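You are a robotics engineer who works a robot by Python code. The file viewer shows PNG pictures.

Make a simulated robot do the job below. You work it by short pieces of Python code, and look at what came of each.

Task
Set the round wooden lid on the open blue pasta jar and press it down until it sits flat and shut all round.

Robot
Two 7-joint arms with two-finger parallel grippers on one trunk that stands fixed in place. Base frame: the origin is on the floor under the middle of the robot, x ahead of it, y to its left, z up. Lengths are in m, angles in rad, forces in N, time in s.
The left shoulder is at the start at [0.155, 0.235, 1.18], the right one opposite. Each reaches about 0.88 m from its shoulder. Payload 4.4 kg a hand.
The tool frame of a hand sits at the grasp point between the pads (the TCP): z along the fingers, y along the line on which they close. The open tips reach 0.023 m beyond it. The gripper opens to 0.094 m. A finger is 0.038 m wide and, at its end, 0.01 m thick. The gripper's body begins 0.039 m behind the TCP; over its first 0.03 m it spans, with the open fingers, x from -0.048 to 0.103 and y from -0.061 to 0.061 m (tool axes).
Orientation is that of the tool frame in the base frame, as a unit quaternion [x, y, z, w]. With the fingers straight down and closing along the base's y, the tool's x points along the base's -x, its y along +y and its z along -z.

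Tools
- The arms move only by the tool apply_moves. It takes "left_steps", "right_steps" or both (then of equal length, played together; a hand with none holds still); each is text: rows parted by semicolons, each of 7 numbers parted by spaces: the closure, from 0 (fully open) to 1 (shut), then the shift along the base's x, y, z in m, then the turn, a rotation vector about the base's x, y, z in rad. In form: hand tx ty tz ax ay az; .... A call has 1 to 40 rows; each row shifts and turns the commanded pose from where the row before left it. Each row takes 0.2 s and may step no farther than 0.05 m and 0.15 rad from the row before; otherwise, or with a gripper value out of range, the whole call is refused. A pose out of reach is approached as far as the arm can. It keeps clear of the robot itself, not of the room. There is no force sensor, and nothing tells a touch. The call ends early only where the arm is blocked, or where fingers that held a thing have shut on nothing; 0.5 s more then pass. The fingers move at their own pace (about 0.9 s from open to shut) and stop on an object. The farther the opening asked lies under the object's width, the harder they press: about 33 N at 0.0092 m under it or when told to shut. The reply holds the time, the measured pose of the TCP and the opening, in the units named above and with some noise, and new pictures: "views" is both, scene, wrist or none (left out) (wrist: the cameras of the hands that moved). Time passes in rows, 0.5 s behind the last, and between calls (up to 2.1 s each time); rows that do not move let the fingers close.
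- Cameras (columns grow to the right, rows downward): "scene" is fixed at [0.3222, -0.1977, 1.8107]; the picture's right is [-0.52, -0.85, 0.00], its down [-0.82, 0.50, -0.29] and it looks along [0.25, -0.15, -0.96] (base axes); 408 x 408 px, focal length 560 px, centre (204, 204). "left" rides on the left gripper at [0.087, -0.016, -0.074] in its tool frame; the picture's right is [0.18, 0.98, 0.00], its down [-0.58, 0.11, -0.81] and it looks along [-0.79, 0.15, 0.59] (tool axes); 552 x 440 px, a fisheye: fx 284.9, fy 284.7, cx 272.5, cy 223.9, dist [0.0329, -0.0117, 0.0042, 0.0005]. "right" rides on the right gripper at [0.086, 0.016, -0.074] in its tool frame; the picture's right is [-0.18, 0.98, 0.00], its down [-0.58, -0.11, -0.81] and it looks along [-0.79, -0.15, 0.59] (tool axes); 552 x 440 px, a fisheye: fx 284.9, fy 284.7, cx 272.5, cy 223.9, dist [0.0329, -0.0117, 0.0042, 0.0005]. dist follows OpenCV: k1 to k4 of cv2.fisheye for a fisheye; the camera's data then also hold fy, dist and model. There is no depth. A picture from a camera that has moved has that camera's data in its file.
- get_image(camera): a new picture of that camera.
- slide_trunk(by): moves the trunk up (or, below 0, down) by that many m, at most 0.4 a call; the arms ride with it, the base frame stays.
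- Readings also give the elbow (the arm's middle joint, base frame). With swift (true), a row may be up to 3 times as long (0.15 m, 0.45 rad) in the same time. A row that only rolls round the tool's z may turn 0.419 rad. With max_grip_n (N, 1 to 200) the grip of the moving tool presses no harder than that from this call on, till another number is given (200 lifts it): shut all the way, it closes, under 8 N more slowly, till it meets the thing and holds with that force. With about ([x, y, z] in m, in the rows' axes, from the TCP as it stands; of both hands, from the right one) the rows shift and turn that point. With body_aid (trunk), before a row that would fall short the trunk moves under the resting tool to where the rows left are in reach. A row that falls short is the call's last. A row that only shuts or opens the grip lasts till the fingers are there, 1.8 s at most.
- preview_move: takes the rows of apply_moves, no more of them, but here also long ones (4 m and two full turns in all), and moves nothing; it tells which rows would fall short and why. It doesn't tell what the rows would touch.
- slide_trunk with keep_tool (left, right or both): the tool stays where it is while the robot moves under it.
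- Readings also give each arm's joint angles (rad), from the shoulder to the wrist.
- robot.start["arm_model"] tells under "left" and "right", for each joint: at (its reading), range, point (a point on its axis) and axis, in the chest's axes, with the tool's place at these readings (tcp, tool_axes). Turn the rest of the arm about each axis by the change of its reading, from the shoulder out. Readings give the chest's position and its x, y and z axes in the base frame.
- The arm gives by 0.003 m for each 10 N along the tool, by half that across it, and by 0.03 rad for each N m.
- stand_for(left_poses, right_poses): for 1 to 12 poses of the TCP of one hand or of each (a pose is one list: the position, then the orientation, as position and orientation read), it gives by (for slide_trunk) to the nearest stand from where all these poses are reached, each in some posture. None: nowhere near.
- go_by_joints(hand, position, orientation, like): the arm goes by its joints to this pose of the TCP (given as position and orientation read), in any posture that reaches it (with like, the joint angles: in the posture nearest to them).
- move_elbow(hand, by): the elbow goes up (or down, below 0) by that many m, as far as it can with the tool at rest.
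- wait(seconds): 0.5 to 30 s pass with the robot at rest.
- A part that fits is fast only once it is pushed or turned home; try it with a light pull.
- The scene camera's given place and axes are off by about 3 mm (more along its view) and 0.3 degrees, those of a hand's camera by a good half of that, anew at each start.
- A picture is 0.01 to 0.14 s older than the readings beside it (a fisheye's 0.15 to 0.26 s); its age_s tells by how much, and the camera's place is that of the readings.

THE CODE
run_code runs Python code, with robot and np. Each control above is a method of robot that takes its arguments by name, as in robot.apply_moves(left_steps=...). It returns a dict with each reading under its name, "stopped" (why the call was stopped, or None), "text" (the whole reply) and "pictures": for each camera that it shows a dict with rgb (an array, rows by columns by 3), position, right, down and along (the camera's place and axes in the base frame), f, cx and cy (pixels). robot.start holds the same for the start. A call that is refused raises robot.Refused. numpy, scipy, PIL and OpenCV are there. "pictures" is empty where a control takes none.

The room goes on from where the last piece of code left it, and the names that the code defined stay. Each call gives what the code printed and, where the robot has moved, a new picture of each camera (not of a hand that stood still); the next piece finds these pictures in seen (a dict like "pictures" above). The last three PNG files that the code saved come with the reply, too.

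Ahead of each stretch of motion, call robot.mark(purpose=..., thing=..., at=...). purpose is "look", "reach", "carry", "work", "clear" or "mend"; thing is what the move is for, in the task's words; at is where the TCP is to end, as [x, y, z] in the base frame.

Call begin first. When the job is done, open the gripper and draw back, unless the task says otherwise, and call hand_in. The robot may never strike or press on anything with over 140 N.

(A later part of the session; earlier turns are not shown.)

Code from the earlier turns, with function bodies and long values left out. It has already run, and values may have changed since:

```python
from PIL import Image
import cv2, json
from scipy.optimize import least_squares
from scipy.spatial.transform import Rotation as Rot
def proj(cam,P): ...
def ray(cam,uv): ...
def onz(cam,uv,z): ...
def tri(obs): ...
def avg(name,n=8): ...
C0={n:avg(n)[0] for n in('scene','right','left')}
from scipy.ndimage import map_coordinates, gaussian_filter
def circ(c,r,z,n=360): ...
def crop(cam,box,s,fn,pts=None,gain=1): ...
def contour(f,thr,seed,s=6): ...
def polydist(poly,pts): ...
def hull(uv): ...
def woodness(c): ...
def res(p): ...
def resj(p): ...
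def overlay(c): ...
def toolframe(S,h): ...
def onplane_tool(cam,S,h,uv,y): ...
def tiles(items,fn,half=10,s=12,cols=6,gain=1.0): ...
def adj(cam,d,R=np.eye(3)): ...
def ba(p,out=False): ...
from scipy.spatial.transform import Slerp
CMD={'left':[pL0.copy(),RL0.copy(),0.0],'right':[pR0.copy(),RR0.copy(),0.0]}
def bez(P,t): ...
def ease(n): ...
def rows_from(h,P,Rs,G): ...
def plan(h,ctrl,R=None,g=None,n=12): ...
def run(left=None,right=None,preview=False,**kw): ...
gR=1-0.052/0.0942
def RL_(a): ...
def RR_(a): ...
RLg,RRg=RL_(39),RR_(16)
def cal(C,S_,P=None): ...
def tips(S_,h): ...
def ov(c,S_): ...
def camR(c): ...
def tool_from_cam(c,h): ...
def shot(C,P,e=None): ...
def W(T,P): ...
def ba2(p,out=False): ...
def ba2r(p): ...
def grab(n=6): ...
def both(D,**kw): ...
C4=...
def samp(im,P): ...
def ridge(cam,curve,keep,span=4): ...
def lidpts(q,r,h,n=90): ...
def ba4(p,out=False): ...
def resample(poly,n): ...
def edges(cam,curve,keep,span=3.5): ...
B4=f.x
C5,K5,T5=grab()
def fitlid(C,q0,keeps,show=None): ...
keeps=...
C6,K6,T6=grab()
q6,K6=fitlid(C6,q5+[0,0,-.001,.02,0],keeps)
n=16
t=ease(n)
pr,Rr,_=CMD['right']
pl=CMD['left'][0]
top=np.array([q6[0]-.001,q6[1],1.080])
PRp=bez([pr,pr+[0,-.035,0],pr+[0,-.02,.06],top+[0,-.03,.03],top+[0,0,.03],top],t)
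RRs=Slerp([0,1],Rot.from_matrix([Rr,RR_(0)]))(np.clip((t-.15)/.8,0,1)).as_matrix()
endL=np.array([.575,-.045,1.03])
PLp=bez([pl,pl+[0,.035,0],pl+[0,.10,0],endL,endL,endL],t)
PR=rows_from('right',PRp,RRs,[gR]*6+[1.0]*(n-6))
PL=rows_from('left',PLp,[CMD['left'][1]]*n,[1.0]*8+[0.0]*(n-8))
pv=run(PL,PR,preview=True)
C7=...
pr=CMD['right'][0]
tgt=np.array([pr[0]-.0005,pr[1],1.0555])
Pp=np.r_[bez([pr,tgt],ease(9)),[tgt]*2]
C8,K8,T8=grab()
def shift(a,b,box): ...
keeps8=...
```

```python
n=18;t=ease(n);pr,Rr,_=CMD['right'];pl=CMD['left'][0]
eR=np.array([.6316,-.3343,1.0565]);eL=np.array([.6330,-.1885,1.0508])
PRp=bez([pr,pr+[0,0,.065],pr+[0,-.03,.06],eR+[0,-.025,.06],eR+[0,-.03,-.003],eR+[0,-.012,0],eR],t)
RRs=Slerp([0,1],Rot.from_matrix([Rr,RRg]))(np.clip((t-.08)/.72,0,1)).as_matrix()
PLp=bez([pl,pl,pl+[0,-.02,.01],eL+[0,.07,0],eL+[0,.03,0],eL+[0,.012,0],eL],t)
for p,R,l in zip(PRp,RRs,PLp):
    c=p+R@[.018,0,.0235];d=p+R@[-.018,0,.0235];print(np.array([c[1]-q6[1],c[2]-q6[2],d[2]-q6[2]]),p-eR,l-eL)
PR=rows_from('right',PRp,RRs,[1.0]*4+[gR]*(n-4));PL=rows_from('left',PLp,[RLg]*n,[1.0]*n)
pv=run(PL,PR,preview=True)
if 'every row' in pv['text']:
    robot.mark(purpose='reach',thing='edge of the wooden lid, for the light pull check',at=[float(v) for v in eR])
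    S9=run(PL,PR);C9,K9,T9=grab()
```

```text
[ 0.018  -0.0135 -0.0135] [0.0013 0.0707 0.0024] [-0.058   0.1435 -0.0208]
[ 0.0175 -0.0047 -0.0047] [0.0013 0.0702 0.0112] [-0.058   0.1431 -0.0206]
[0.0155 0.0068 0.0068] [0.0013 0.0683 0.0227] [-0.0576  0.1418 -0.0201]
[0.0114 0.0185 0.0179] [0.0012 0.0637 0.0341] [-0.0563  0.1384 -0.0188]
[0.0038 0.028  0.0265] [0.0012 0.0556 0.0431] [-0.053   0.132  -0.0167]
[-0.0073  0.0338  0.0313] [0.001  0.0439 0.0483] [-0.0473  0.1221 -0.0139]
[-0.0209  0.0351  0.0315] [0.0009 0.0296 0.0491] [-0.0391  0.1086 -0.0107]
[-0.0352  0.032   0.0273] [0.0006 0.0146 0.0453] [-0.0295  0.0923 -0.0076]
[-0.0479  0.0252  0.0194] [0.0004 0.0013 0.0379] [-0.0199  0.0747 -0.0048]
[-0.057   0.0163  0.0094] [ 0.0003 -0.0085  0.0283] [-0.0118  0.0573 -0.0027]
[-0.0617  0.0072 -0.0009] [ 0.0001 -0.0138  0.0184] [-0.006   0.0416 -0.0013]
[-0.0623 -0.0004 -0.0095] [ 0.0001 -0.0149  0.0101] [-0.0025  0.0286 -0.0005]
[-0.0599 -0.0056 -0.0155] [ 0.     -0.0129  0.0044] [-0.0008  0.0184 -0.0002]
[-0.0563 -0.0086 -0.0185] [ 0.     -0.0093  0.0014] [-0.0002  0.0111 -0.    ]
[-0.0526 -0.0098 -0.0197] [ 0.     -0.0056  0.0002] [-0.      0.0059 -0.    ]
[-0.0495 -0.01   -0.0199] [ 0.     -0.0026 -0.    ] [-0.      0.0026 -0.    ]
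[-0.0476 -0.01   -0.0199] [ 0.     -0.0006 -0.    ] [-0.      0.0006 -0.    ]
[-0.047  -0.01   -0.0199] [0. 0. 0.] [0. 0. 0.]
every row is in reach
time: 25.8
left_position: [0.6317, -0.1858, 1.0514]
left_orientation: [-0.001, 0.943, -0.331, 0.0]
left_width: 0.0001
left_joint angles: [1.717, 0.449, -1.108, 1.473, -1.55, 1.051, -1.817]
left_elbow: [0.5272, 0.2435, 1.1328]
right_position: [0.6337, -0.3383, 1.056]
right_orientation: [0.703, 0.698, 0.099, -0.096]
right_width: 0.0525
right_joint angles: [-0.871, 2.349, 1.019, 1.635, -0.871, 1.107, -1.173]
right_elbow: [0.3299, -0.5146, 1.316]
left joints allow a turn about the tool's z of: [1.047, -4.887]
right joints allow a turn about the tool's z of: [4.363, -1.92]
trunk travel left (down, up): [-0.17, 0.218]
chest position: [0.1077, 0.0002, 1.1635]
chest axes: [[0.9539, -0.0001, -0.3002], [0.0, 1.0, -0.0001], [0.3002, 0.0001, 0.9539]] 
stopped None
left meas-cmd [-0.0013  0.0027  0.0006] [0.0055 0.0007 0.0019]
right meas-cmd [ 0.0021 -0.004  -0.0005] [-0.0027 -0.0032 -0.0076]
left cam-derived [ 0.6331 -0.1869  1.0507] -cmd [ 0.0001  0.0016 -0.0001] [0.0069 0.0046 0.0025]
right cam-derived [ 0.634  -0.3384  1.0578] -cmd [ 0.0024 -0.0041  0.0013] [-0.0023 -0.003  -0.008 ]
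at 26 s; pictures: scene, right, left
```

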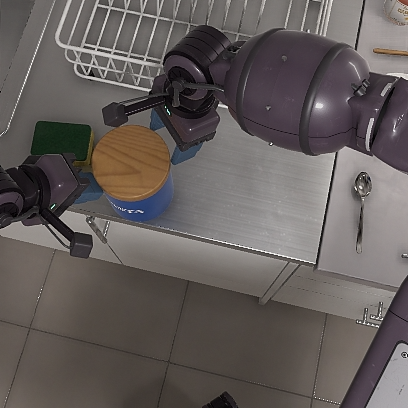

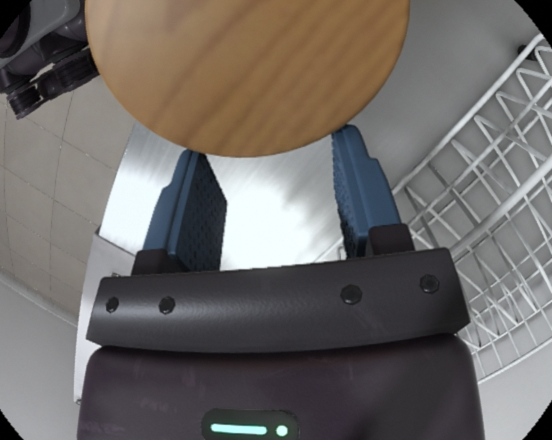

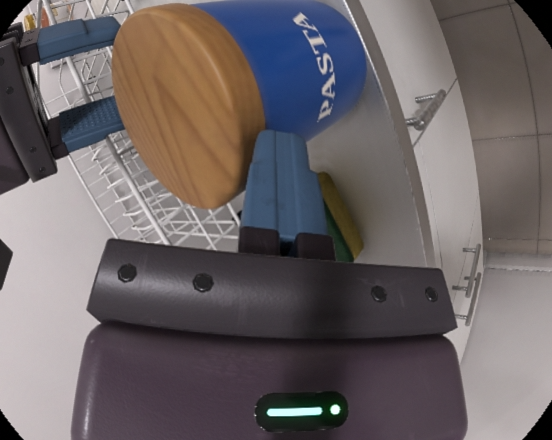

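```python
robot.mark(purpose='work',thing='light pull on the wooden lid',at=[float(v) for v in eR+[0,0,.004]])
S10=both(bez([(0,0,0),(0,0,.004)],ease(4)));C10,K10,T10=grab()
print('scene: label',shift(C9['scene'],C10['scene'],(116,204,150,218)),'lid',shift(C9['scene'],C10['scene'],(105,140,160,190)))
print('left: label',shift(C9['left'],C10['left'],(288,8,342,122)),'lid',shift(C9['left'],C10['left'],(140,40,235,150)),'sponge',shift(C9['left'],C10['left'],(335,190,375,255)))
q9,_=fitlid(C9,q6,keeps);q10,_=fitlid(C10,q6+[0,0,.003,0,0],keeps)
crop(K9['left'],(90,0,450,260),3,'a.png');crop(K10['left'],(90,0,450,260),3,'b.png')
```

```text
time: 27.1
left_position: [0.6329, -0.1862, 1.0538]
left_orientation: [-0.002, 0.944, -0.331, -0.001]
left_width: 0.0001
left_joint angles: [1.724, 0.45, -1.105, 1.47, -1.545, 1.058, -1.817]
left_elbow: [0.5283, 0.2437, 1.1345]
right_position: [0.6328, -0.338, 1.0596]
right_orientation: [0.703, 0.698, 0.097, -0.096]
right_width: 0.0526
right_joint angles: [-0.862, 2.351, 1.019, 1.635, -0.871, 1.115, -1.166]
right_elbow: [0.3273, -0.5112, 1.3165]
left joints allow a turn about the tool's z of: [1.047, -6.283]
right joints allow a turn about the tool's z of: [4.363, -1.92]
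trunk travel left (down, up): [-0.17, 0.218]
chest position: [0.1079, 0.0, 1.1634]
chest axes: [[0.9537, 0.0, -0.3007], [0.0, 1.0, 0.0001], [0.3007, -0.0001, 0.9537]] 
stopped None
left meas-cmd [-0.0001  0.0023 -0.001 ] [0.0062 0.0032 0.0031]
right meas-cmd [ 0.0012 -0.0037 -0.0009] [-0.0055 -0.0004 -0.0072]
left cam-derived [ 0.6346 -0.1865  1.0549] -cmd [0.0016 0.002  0.0001] [0.0091 0.0046 0.0015]
right cam-derived [ 0.635  -0.3391  1.061 ] -cmd [ 0.0034 -0.0048  0.0005] [-0.0065 -0.0027 -0.0117]
scene: label [-0.0173  0.0149] lid [-0.4614 -1.0149]
left: label [ 3.4962 -1.3029] lid [1.3059 0.1897] sponge [ 1.3369 -1.966 ]
lid [ 0.6344 -0.2642  1.0489  0.0002 -0.0007] rel jar [-0.0002 -0.0007  0.0165] rms 0.7022038967542557
lid [ 0.6346 -0.2641  1.0523  0.004  -0.0002] rel jar [ 0.0001 -0.0005  0.02  ] rms 0.7008907239322857
at 27 s; pictures: scene, left, a.png, b.png
```

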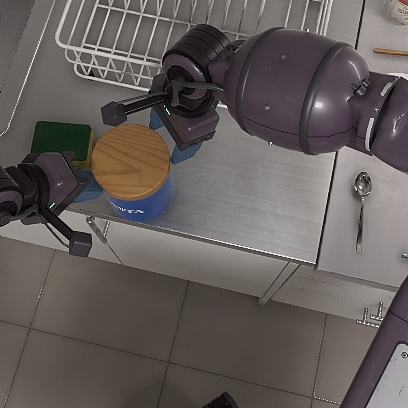

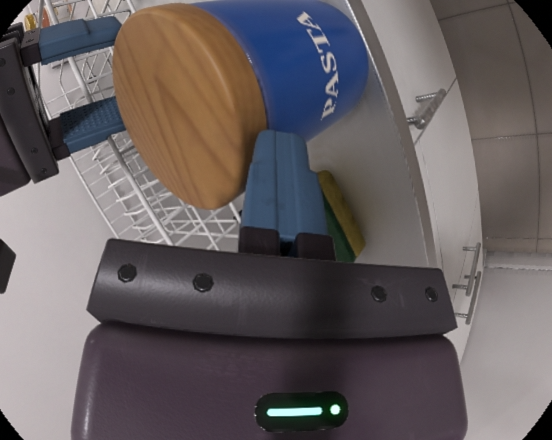

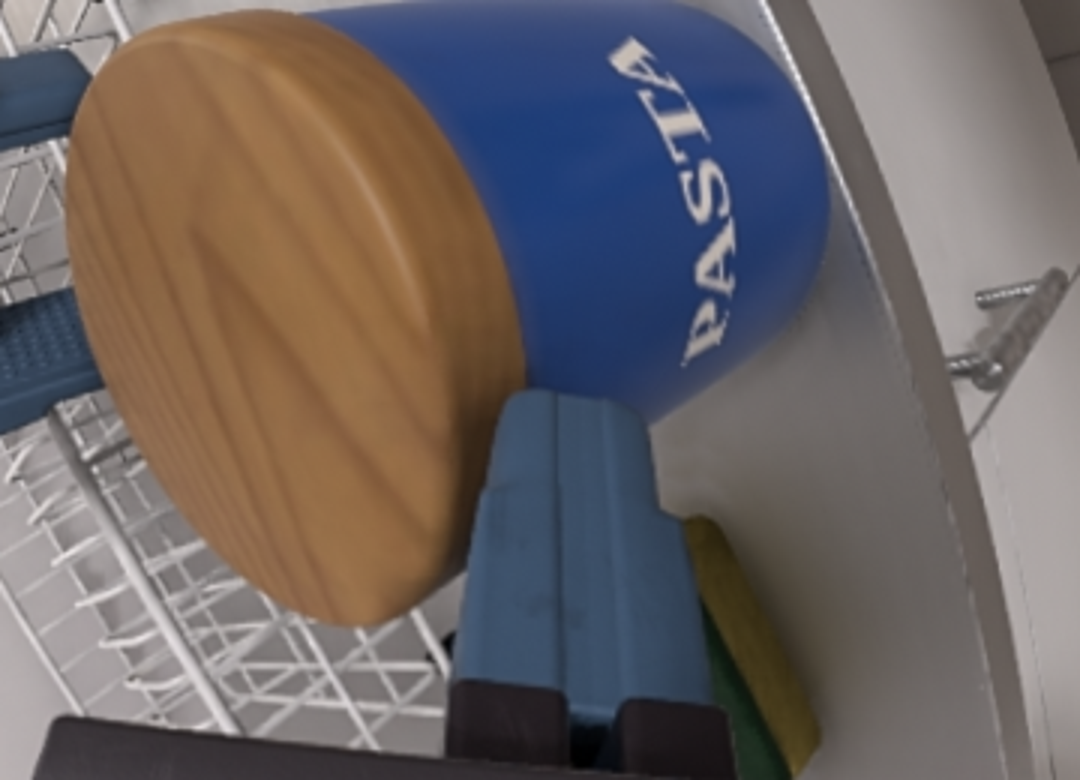

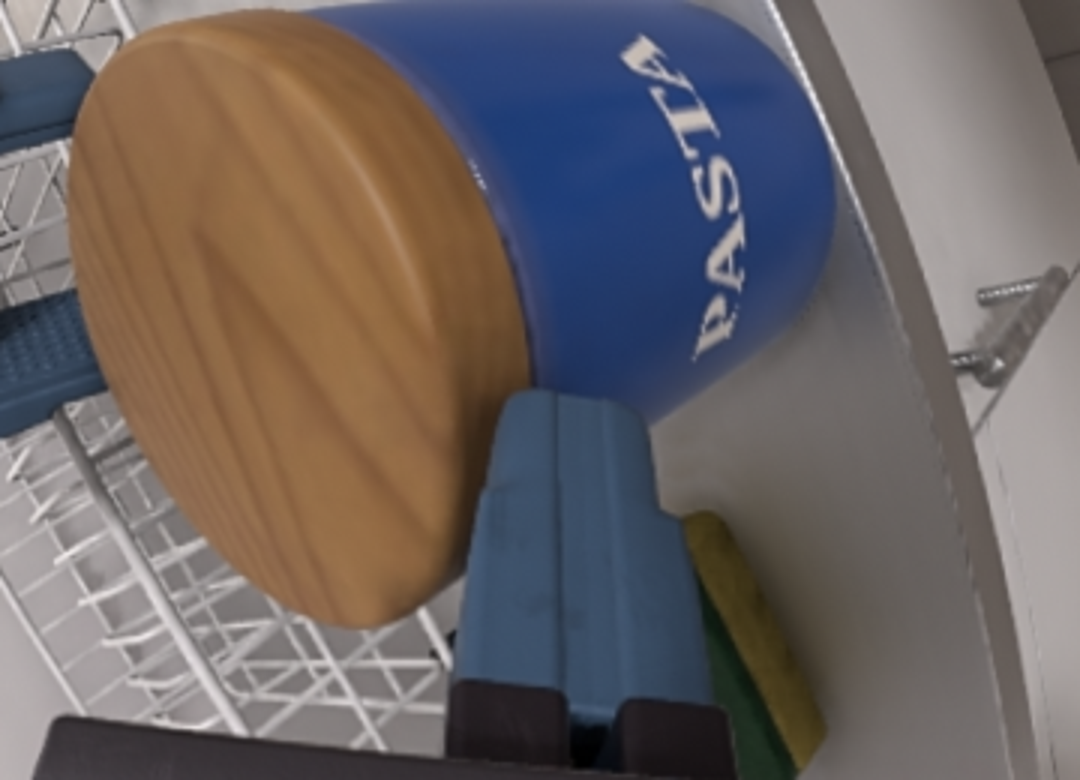

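```python
def mshift(a,b,mask,mode=cv2.MOTION_TRANSLATION):
    A_=np.array(a['rgb'],np.float32)[...,0].copy();B_=np.array(b['rgb'],np.float32)[...,0].copy()
    ys,xs=np.nonzero(mask);A_=gaussian_filter(A_,.7);B_=gaussian_filter(B_,.7);va=A_[ys,xs]
    f=least_squares(lambda p:map_coordinates(B_,[ys+p[1],xs+p[0]],order=3)*p[2]+p[3]-va,[0.01,0.01,1,0],diff_step=None);return f.x[:2]
yy,xx=np.mgrid[:408,:408];rr=np.hypot(xx-131,(yy-162.5)*1.03)
mlid=(rr<41)&(rr>25)&(yy>178)|((rr<41)&(rr>30)&(yy>170))
mjar=(xx>116)&(xx<150)&(yy>205)&(yy<217)
for nm,C in(('5',C5),('6',C6),('7',C7),('8',C8),('9',C9),('10',C10)):
    print(nm,'lid',mshift(C7['scene'],C['scene'],mlid),'jar',mshift(C7['scene'],C['scene'],mjar))
def stack(cams,box,s,fn,gain=1.3):
    ims=[np.array(Image.fromarray(np.clip(c['rgb']*gain,0,255).astype(np.uint8)).crop(box).resize(((box[2]-box[0])*s,(box[3]-box[1])*s),Image.BICUBIC)) for c in cams]
    Image.fromarray(np.hstack(ims)).save(fn)
stack([C[ 'left'] for C in(C4,C5,C6,C9,C10)],(215,20,295,190),4,'a.png')
stack([C[ 'left'] for C in(C7,C8)],(38,45,128,180),8,'b.png')
stack([C[ 'right'] for C in(C7,C8)],(170,0,370,90),4,'c.png')
```

```text
5 lid [ 0.2384 -0.0852] jar [ 0.0741 -0.0058]
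6 lid [0.0732 0.0022] jar [ 0.0266 -0.0067]
7 lid [0.0002 0.0003] jar [0.0003 0.0001]
8 lid [-0.0028  0.0153] jar [-0.0044  0.0195]
9 lid [0.3253 0.0014] jar [ 0.1701 -0.0077]
10 lid [ 0.0713 -0.1888] jar [ 0.2514 -0.0124]
at 27 s; pictures: a.png, b.png, c.png
```

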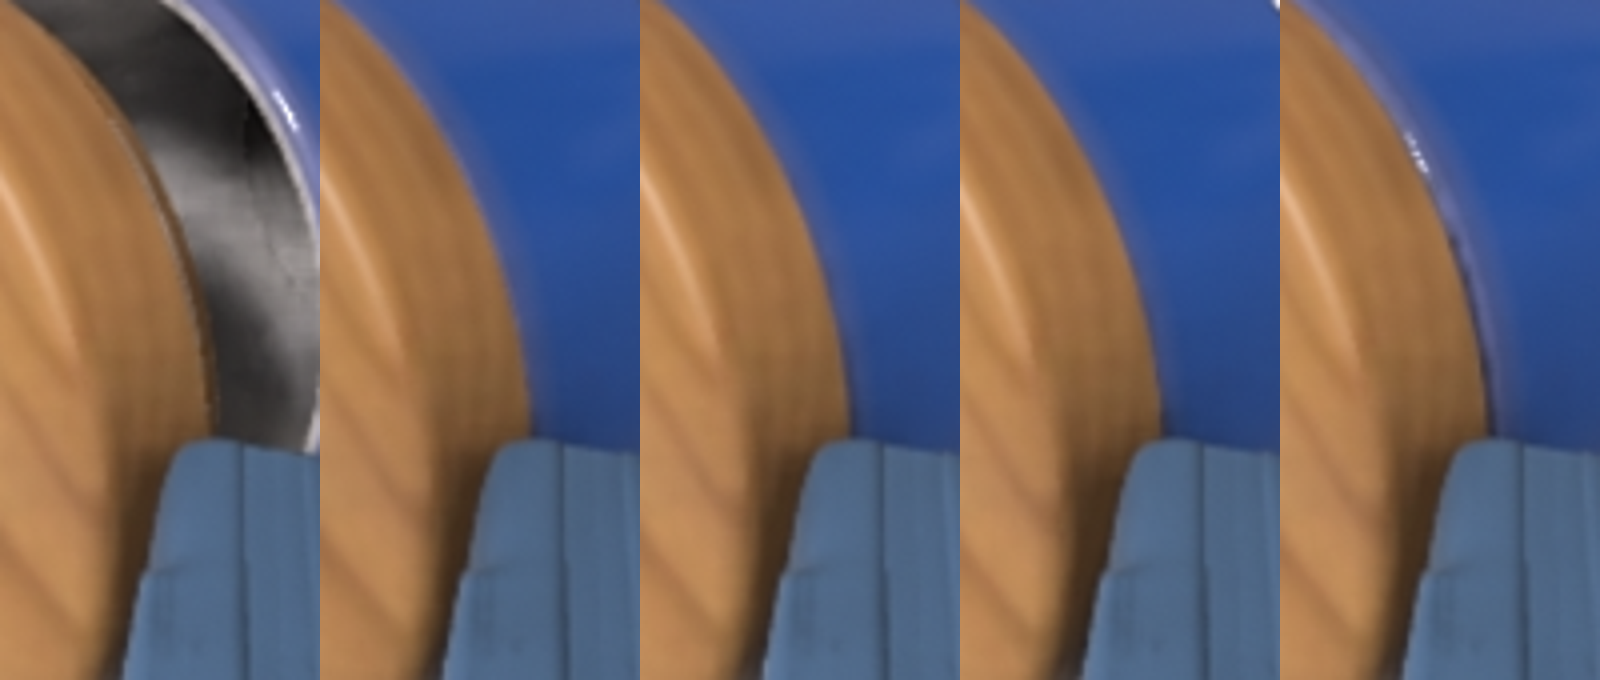

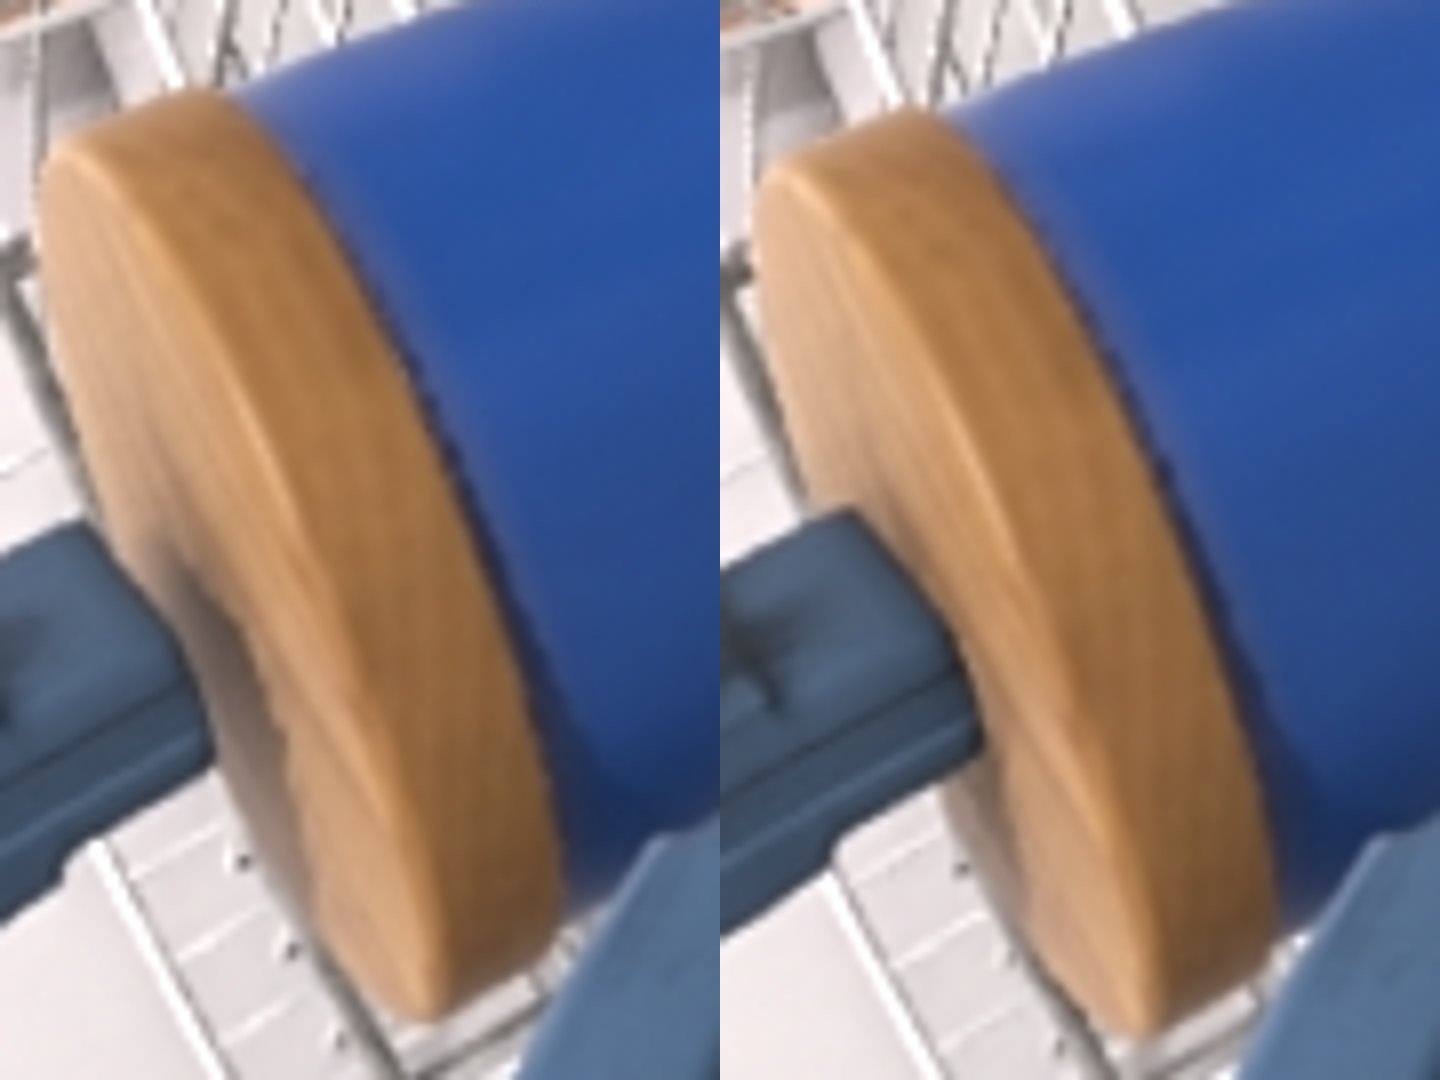

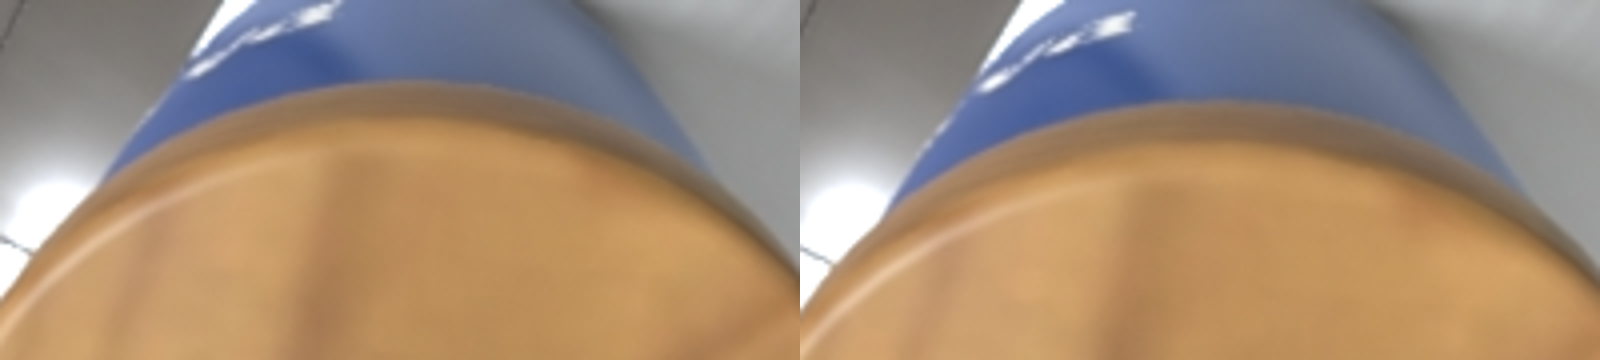

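```python
robot.mark(purpose='mend',thing='round wooden lid, freed by the light pull: lift clear and set on again',at=[float(v) for v in eR])
S11=both(bez([(0,0,0),(0,0,.029)],ease(6)));C11,K11,T11=grab()
q11,K11=fitlid(C11,q10+[0,0,.029,0,0],keeps)
def fitjar(C,K):
    Q=circ(B4[23:25],B4[26],B4[25],90)
    rim=ridge(C['left'],proj(K['left'],Q),lambda P:(P[:,0]>215)&(P[:,1]<126)&(P[:,1]>3)&(P[:,0]>205+P[:,1]*.55),3.5)
    f=least_squares(lambda p:polydist(proj(K['left'],circ(p,B4[26],B4[25],120)),rim),B4[23:25],x_scale=.003,loss='soft_l1',f_scale=.4);print('jar',f.x,f.fun.round(1));return f.x
j11=fitjar(C11,K11);print('rel',q11[:2]-j11)
q4,K4b=fitlid(C4,B4[75:80],keeps);j4=fitjar(C4,K4b);print('rel before',q4[:2]-j4)
print(shift(C0['scene'],C11['scene'],(116,204,150,218)))
```

```text
time: 28.7
left_position: [0.6334, -0.1862, 1.083]
left_orientation: [-0.001, 0.944, -0.329, 0.0]
left_width: 0.0001
left_joint angles: [1.763, 0.456, -1.082, 1.466, -1.518, 1.089, -1.805]
left_elbow: [0.5308, 0.2414, 1.1517]
right_position: [0.6341, -0.3374, 1.0894]
right_orientation: [0.703, 0.698, 0.096, -0.095]
right_width: 0.0526
right_joint angles: [-0.81, 2.339, 1.026, 1.621, -0.857, 1.178, -1.159]
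right_elbow: [0.323, -0.5139, 1.3241]
left joints allow a turn about the tool's z of: [1.047, -6.283]
right joints allow a turn about the tool's z of: [4.363, -1.92]
trunk travel left (down, up): [-0.17, 0.218]
chest position: [0.108, 0.0002, 1.1634]
chest axes: [[0.9537, -0.0001, -0.3006], [0.0, 1.0, -0.0001], [0.3006, 0.0001, 0.9537]] 
stopped None
left meas-cmd [ 0.0004  0.0023 -0.0008] [0.01   0.0007 0.0019]
right meas-cmd [ 0.0025 -0.0031 -0.0001] [-0.0083 -0.0004 -0.0072]
left cam-derived [ 0.6353 -0.1873  1.0818] -cmd [ 0.0023  0.0012 -0.002 ] [0.0097 0.003  0.0019]
right cam-derived [ 0.6334 -0.3375  1.0892] -cmd [ 0.0018 -0.0032 -0.0003] [-0.0054 -0.0029 -0.0098]
lid [ 0.6341 -0.2643  1.0812  0.0173 -0.0271] rel jar [-0.0004 -0.0007  0.0489] rms 1.193378783453978
jar [ 0.634  -0.2645] [ 0.1  0.   0.1 -0.  -0.3 -0.3  0.4  0.2  0.   0.1 -0.2  3.8  0.1  0.1 -0.2 -0.3 -0.5 -0.4 -0.1 -0.2  0.1 -0.   0.2  0.2  0.2  0.2]
rel [0.0001 0.0003]
lid [ 0.635  -0.263   1.0806  0.0095 -0.0145] rel jar [0.0004 0.0005 0.0482] rms 1.1923997103601263
jar [ 0.6348 -0.2635] [-0.3  0.1  0.1 -0.3 -0.2 -0.1  0.1  0.1  0.1  0.1 -0.1  3.7  3.7 -0.  -0.2 -0.2 -0.3  0.2 -0.3 -0.1 -0.   0.1 -0.1  0.   0.1 -0.   0. ]
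rel before [0.0002 0.0004]
[0.3504 0.0246]
at 29 s; pictures: scene, right, left
```

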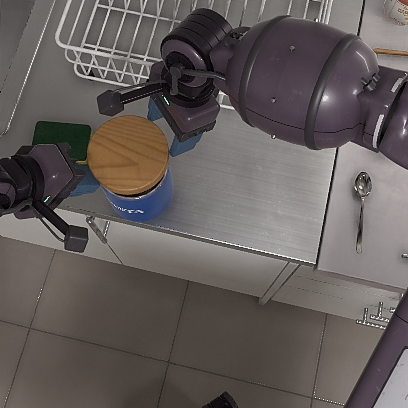

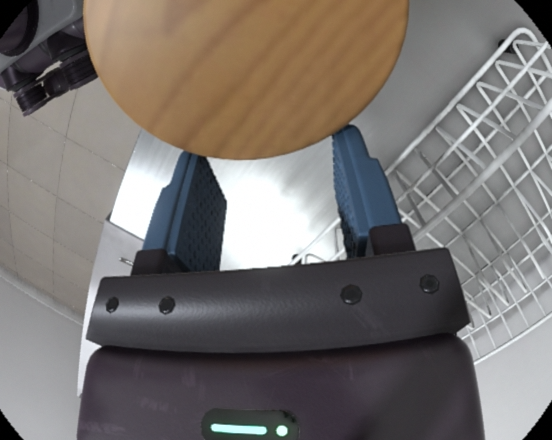

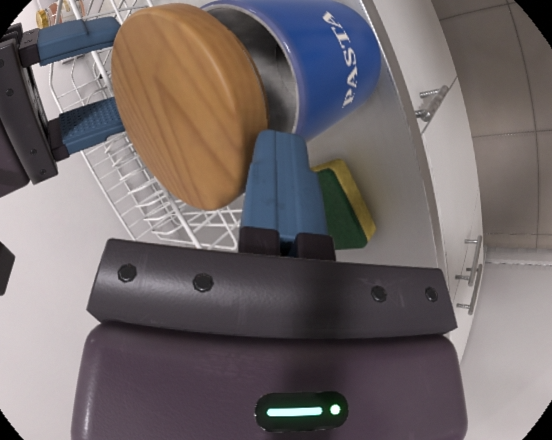

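```python
pl,pr=CMD['left'][0],CMD['right'][0]
S12=run(plan('left',[pl+[0,0,-.024],pl+[0,0,-.031],pl+[0,0,-.036]],n=11),plan('right',[pr+[0,0,-.0255],pr+[0,0,-.0325],pr+[0,0,-.0372]],n=11));C12,K12,T12=grab()
q12,K12=fitlid(C12,q9,keeps)
print(shift(C0['scene'],C12['scene'],(116,204,150,218)))
```

```text
time: 31.0
left_position: [0.6332, -0.1861, 1.0507]
left_orientation: [-0.002, 0.943, -0.334, 0.0]
left_width: 0.0001
left_joint angles: [1.712, 0.447, -1.108, 1.466, -1.552, 1.045, -1.822]
left_elbow: [0.5255, 0.2442, 1.1328]
right_position: [0.6318, -0.3364, 1.0552]
right_orientation: [0.703, 0.697, 0.1, -0.095]
right_width: 0.053
right_joint angles: [-0.897, 2.351, 1.038, 1.635, -0.881, 1.101, -1.169]
right_elbow: [0.3292, -0.5147, 1.3115]
left joints allow a turn about the tool's z of: [1.047, -4.887]
right joints allow a turn about the tool's z of: [4.363, -1.92]
trunk travel left (down, up): [-0.17, 0.218]
chest position: [0.1062, 0.0001, 1.1644]
chest axes: [[0.955, 0.0, -0.2966], [0.0, 1.0, -0.0001], [0.2966, 0.0001, 0.955]] 
stopped None
left meas-cmd [0.0002 0.0024 0.0029] [-0.0001  0.0013  0.0038]
right meas-cmd [ 0.0002 -0.0021  0.0029] [-0.0025 -0.0058 -0.0094]
left cam-derived [ 0.6341 -0.1857  1.0508] -cmd [0.0011 0.0028 0.003 ] [0.0022 0.0021 0.0047]
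right cam-derived [ 0.6333 -0.3388  1.0553] -cmd [ 0.0017 -0.0045  0.003 ] [-0.0022 -0.0067 -0.0106]
lid [ 0.6342 -0.2642  1.0487 -0.0031 -0.0012] rel jar [-0.0004 -0.0006  0.0164] rms 0.8179774906006528
[0.3624 0.1343]
at 31 s; pictures: scene, right, left
```

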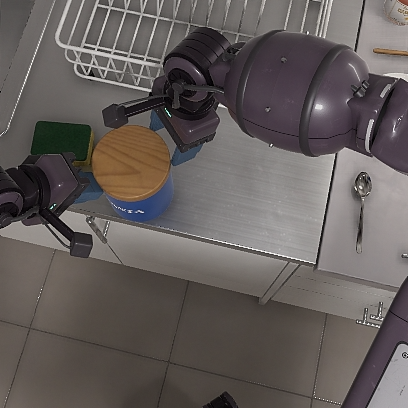

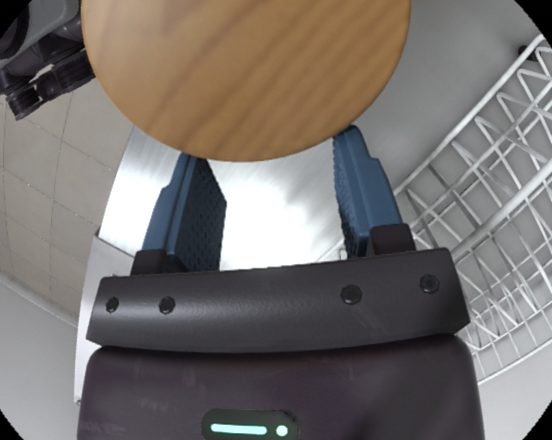

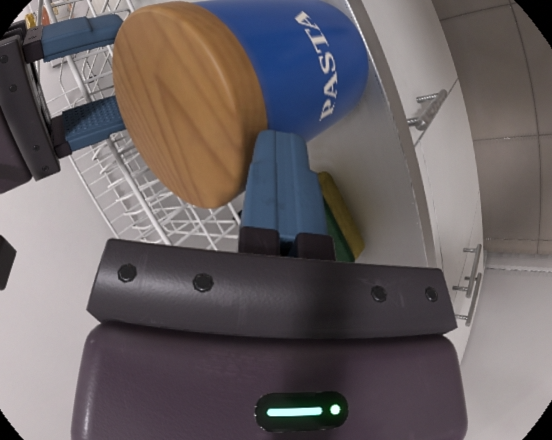

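```python
def to_press(q,endL,gL=1.0):
    n=16;t=ease(n);pr,Rr,_=CMD['right'];pl=CMD['left'][0]
    top=np.array([q[0]-.001,q[1],1.082])
    PRp=bez([pr,pr+[0,-.035,.008],pr+[0,-.02,.06],top+[0,-.03,.03],top+[0,0,.028],top],t)
    RRs=Slerp([0,1],Rot.from_matrix([Rr,RR_(0)]))(np.clip((t-.15)/.8,0,1)).as_matrix()
    PLp=bez([pl,pl+[0,.035,.008],(pl+endL)/2+[0,.02,.003],endL,endL,endL],t)
    return rows_from('left',PLp,[CMD['left'][1]]*n,[1.0]*8+[gL]*(n-8)),rows_from('right',PRp,RRs,[gR]*6+[1.0]*(n-6)),top
def press(depth):
    pr=CMD['right'][0];tgt=np.array([pr[0]+.001,pr[1]-.001,1.0725-depth])
    robot.mark(purpose='work',thing='press the wooden lid home on the blue pasta jar',at=[float(tgt[0]),float(tgt[1]),1.072])
    Pp=np.r_[bez([pr,tgt],ease(11)),[tgt]*3]
    return run(right=rows_from('right',Pp,[CMD['right'][1]]*len(Pp),[1.0]*len(Pp)))
PL,PR,top=to_press(q12,np.array([.62,-.09,1.045]))
pv=run(PL,PR,preview=True)
if 'every row' in pv['text']:
    robot.mark(purpose='reach',thing='middle of the wooden lid on the jar',at=[float(v) for v in top])
    S13=run(PL,PR);C13,K13,T13=grab()
    if S13['stopped'] is None and np.linalg.norm(np.array(S13['right_position'])-top)<.005:
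        S14=press(.026);C14,K14,T14=grab()
        stack([C13['left'],C14['left']],(30,0,260,200),4,'a.png',gain=1.1)
```

```text
every row is in reach
time: 34.6
left_position: [0.6206, -0.0899, 1.0455]
left_orientation: [-0.002, 0.943, -0.333, -0.001]
left_width: 0.0001
left_joint angles: [1.613, 0.684, -1.068, 1.721, -1.529, 1.059, -1.824]
left_elbow: [0.5126, 0.3359, 1.1224]
right_position: [0.6327, -0.2632, 1.0803]
right_orientation: [0.708, 0.707, 0.0, -0.001]
right_width: 0.0
right_joint angles: [-0.735, 2.541, 0.993, 1.695, -1.037, 1.211, -0.867]
right_elbow: [0.3637, -0.4566, 1.3487]
left joints allow a turn about the tool's z of: [1.047, -4.887]
right joints allow a turn about the tool's z of: [3.84, -2.094]
trunk travel left (down, up): [-0.17, 0.218]
chest position: [0.1089, -0.0009, 1.1627]
chest axes: [[0.9534, 0.0, -0.3016], [0.0, 1.0, 0.0], [0.3016, 0.0, 0.9534]] 
stopped None
left meas-cmd [0.0006 0.0001 0.0005] [0.0018 0.0032 0.0031]
right meas-cmd [-0.0005  0.001  -0.0017] [ 0.0014  0.0014 -0.0014]
left cam-derived [ 0.6226 -0.0903  1.0442] -cmd [ 0.0026 -0.0003 -0.0008] [0.0024 0.0018 0.0017]
right cam-derived [ 0.6347 -0.264   1.0818] -cmd [ 0.0015  0.0002 -0.0002] [ 0.0014 -0.0004 -0.0012]
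time: 37.5
left_position: [0.6166, -0.0901, 1.0442]
left_orientation: [-0.001, 0.943, -0.334, -0.001]
left_width: 0.0001
left_joint angles: [1.609, 0.682, -1.07, 1.717, -1.529, 1.056, -1.827]
left_elbow: [0.5132, 0.3395, 1.1217]
right_position: [0.6336, -0.2647, 1.0726]
right_orientation: [0.707, 0.707, 0.003, 0.003]
right_width: 0.0
right_joint angles: [-0.752, 2.553, 0.979, 1.686, -1.044, 1.18, -0.874]
right_elbow: [0.3674, -0.4539, 1.3462]
right joints allow a turn about the tool's z of: [3.84, -2.094]
trunk travel left (down, up): [-0.17, 0.218]
chest position: [0.1047, 0.0011, 1.1636]
chest axes: [[0.9547, -0.0002, -0.2974], [0.0, 1.0, -0.0008], [0.2974, 0.0008, 0.9547]] 
stopped None
left meas-cmd [-0.0034 -0.0001 -0.0008] [-0.0001  0.0026  0.0012]
right meas-cmd [-0.0006  0.0005  0.0261] [ 0.     -0.0085  0.    ]
left cam-derived [ 0.6192 -0.0896  1.0457] -cmd [-0.0008  0.0004  0.0007] [0.0007 0.0009 0.0012]
right cam-derived [ 0.6351 -0.2627  1.074 ] -cmd [0.001  0.0024 0.0275] [ 0.0003 -0.0107 -0.004 ]
at 38 s; pictures: scene, right, left, a.png
```

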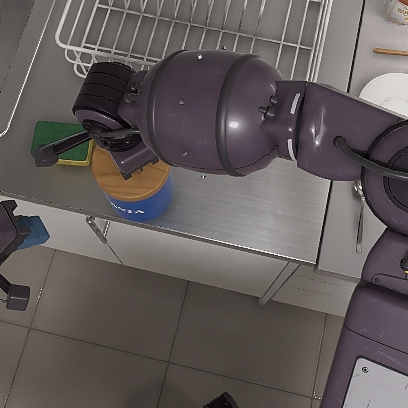

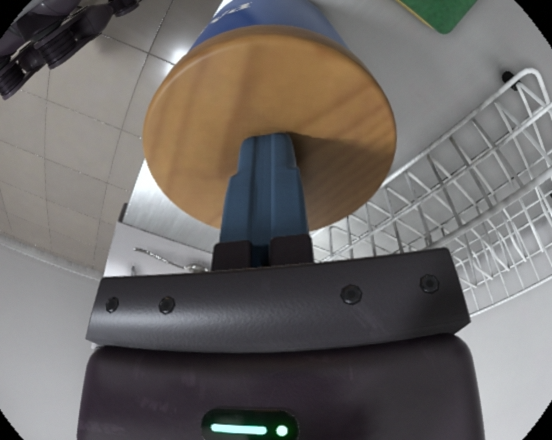

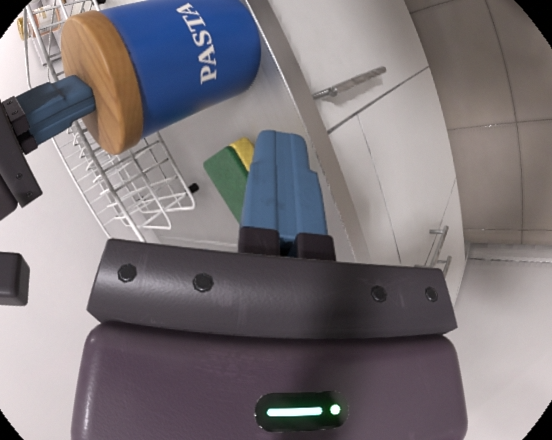

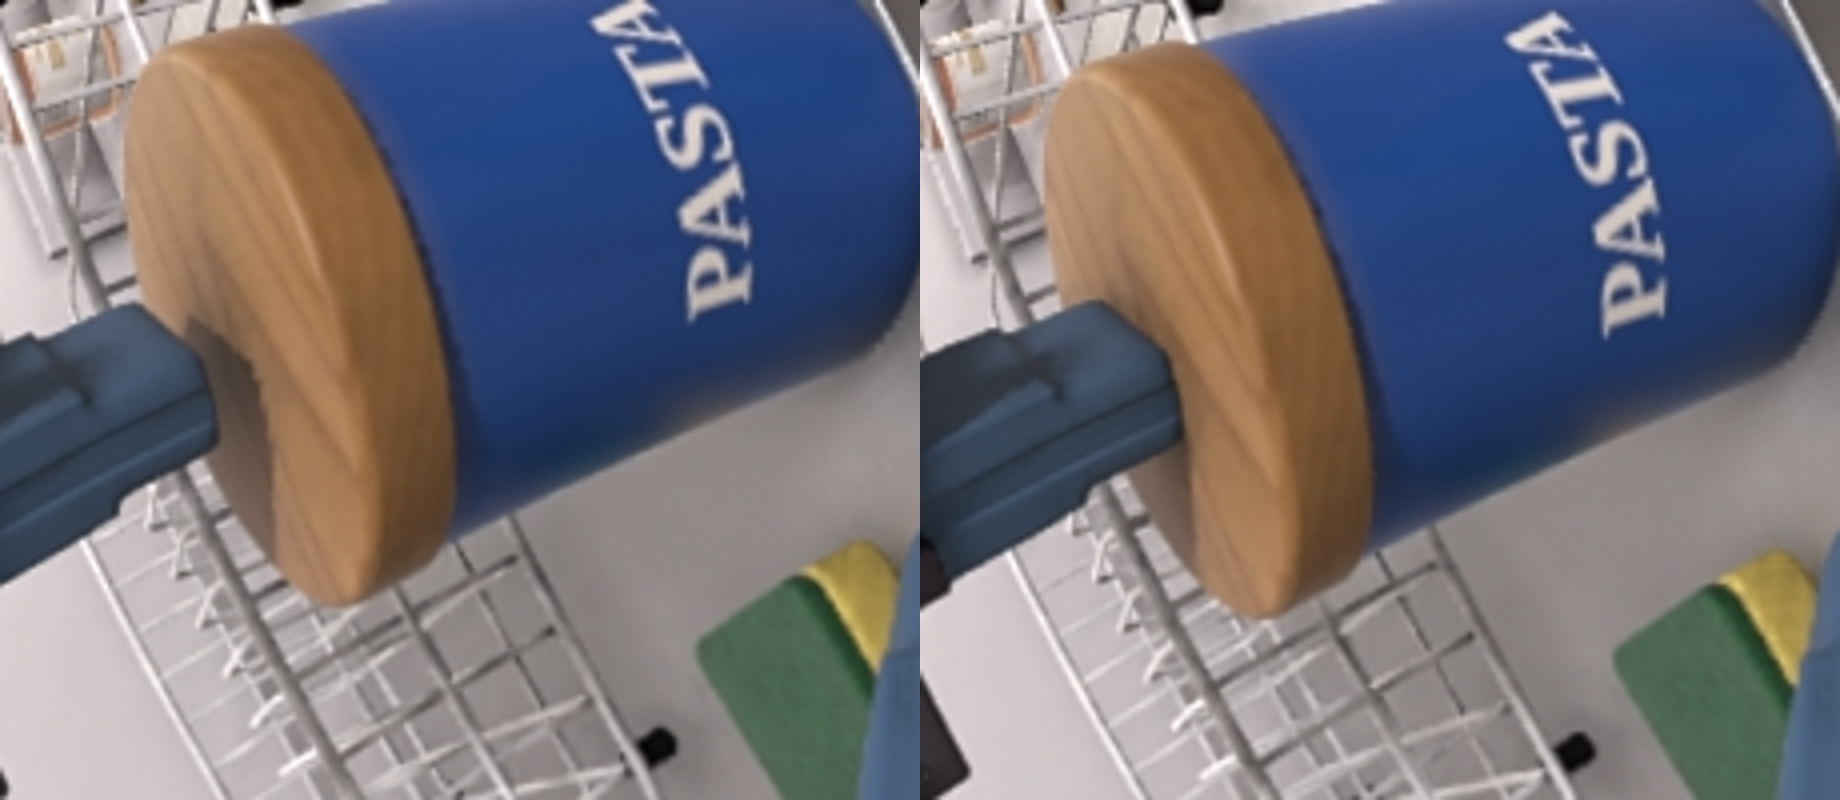

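```python
n=18;t=ease(n);pr,Rr,_=CMD['right'];pl=CMD['left'][0]
eR=np.array([.6316,-.3350,1.0560]);eL=np.array([.6328,-.1890,1.0503])
PRp=bez([pr,pr+[0,0,.075],pr+[0,-.03,.069],eR+[0,-.025,.06],eR+[0,-.03,-.003],eR+[0,-.012,0],eR],t)
RRs=Slerp([0,1],Rot.from_matrix([Rr,RRg]))(np.clip((t-.1)/.7,0,1)).as_matrix()
PLp=bez([pl,pl,pl+[0,-.005,.0],eL+[0,.06,0],eL+[0,.025,0],eL+[0,.012,0],eL],t)
PR=rows_from('right',PRp,RRs,[1.0]*4+[gR]*(n-4));PL=rows_from('left',PLp,[RLg]*n,[1.0]*n)
pv=run(PL,PR,preview=True)
if 'every row' in pv['text']:
    robot.mark(purpose='reach',thing='edge of the wooden lid, for the light pull check',at=[float(v) for v in eR])
    S15=run(PL,PR);C15,K15,T15=grab(12)
    if S15['stopped'] is None:
        robot.mark(purpose='work',thing='light pull on the wooden lid',at=[float(v) for v in eR+[0,0,.0015]])
        S16=both(bez([(0,0,0),(0,0,.0015)],ease(3)));C16,K16,T16=grab(12)
        def cmp(a,b):
            print('scene: label',shift(a['scene'],b['scene'],(116,204,150,218)),'lid',shift(a['scene'],b['scene'],(105,140,160,190)))
            print('left: label',shift(a['left'],b['left'],(288,8,342,122)),'lid',shift(a['left'],b['left'],(140,40,235,150)),'sponge',shift(a['left'],b['left'],(335,190,375,255)))
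        cmp(C12,C15);cmp(C15,C16)
        stack([C['left'] for C in(C12,C15,C16)],(205,0,375,190),3,'a.png')
```

```text
every row is in reach
time: 41.3
left_position: [0.6333, -0.1867, 1.0502]
left_orientation: [-0.002, 0.944, -0.33, -0.001]
left_width: 0.0001
left_joint angles: [1.717, 0.449, -1.101, 1.478, -1.559, 1.059, -1.81]
left_elbow: [0.5281, 0.245, 1.1305]
right_position: [0.6313, -0.3371, 1.0569]
right_orientation: [0.704, 0.697, 0.097, -0.096]
right_width: 0.0521
right_joint angles: [-0.843, 2.347, 0.995, 1.644, -0.866, 1.103, -1.169]
right_elbow: [0.3276, -0.5155, 1.3174]
left joints allow a turn about the tool's z of: [1.047, -4.887]
right joints allow a turn about the tool's z of: [4.363, -1.92]
trunk travel left (down, up): [-0.17, 0.218]
chest position: [0.1093, -0.0005, 1.1611]
chest axes: [[0.9526, 0.0, -0.3043], [0.0, 1.0, 0.0], [0.3043, 0.0, 0.9526]] 
stopped None
left meas-cmd [ 0.0005  0.0023 -0.0001] [0.0081 0.0032 0.0031]
right meas-cmd [-0.0003 -0.0021  0.0009] [-0.0055 -0.     -0.01  ]
left cam-derived [ 0.6334 -0.1866  1.0489] -cmd [ 0.0006  0.0024 -0.0014] [0.0086 0.003  0.0019]
right cam-derived [ 0.633  -0.3383  1.0574] -cmd [ 0.0014 -0.0033  0.0014] [-0.0047 -0.0032 -0.011 ]
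time: 42.2
left_position: [0.6324, -0.1868, 1.0525]
left_orientation: [-0.002, 0.944, -0.33, 0.0]
left_width: 0.0001
left_joint angles: [1.719, 0.449, -1.1, 1.475, -1.557, 1.061, -1.812]
left_elbow: [0.5273, 0.2449, 1.1303]
right_position: [0.6313, -0.3378, 1.0581]
right_orientation: [0.704, 0.697, 0.097, -0.095]
right_width: 0.0521
right_joint angles: [-0.84, 2.347, 0.995, 1.644, -0.864, 1.107, -1.168]
right_elbow: [0.3264, -0.5138, 1.3171]
left joints allow a turn about the tool's z of: [1.047, -4.887]
right joints allow a turn about the tool's z of: [4.363, -1.92]
trunk travel left (down, up): [-0.17, 0.218]
chest position: [0.1091, -0.0005, 1.1611]
chest axes: [[0.9526, 0.0, -0.3041], [0.0, 1.0, 0.0], [0.3041, 0.0, 0.9526]] 
stopped None
left meas-cmd [-0.0004  0.0022  0.0007] [0.0081 0.0013 0.0038]
right meas-cmd [-0.0003 -0.0028  0.0006] [-0.0069 -0.0014 -0.0102]
left cam-derived [ 0.6351 -0.1866  1.0515] -cmd [ 0.0023  0.0024 -0.0003] [0.0082 0.0015 0.0007]
right cam-derived [ 0.6324 -0.3367  1.0604] -cmd [ 0.0008 -0.0017  0.0029] [-0.007  -0.0026 -0.0132]
scene: label [ 0.0222 -0.0361] lid [ 0.0112 -0.0417]
left: label [-2.4575  2.0526] lid [-2.6634  3.3112] sponge [-1.386   1.4337]
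scene: label [-0.1457 -0.0774] lid [-0.1346 -0.648 ]
left: label [ 0.4557 -0.1514] lid [ 0.5988 -0.2925] sponge [ 0.1277 -0.3113]
at 42 s; pictures: scene, right, left, a.png
```

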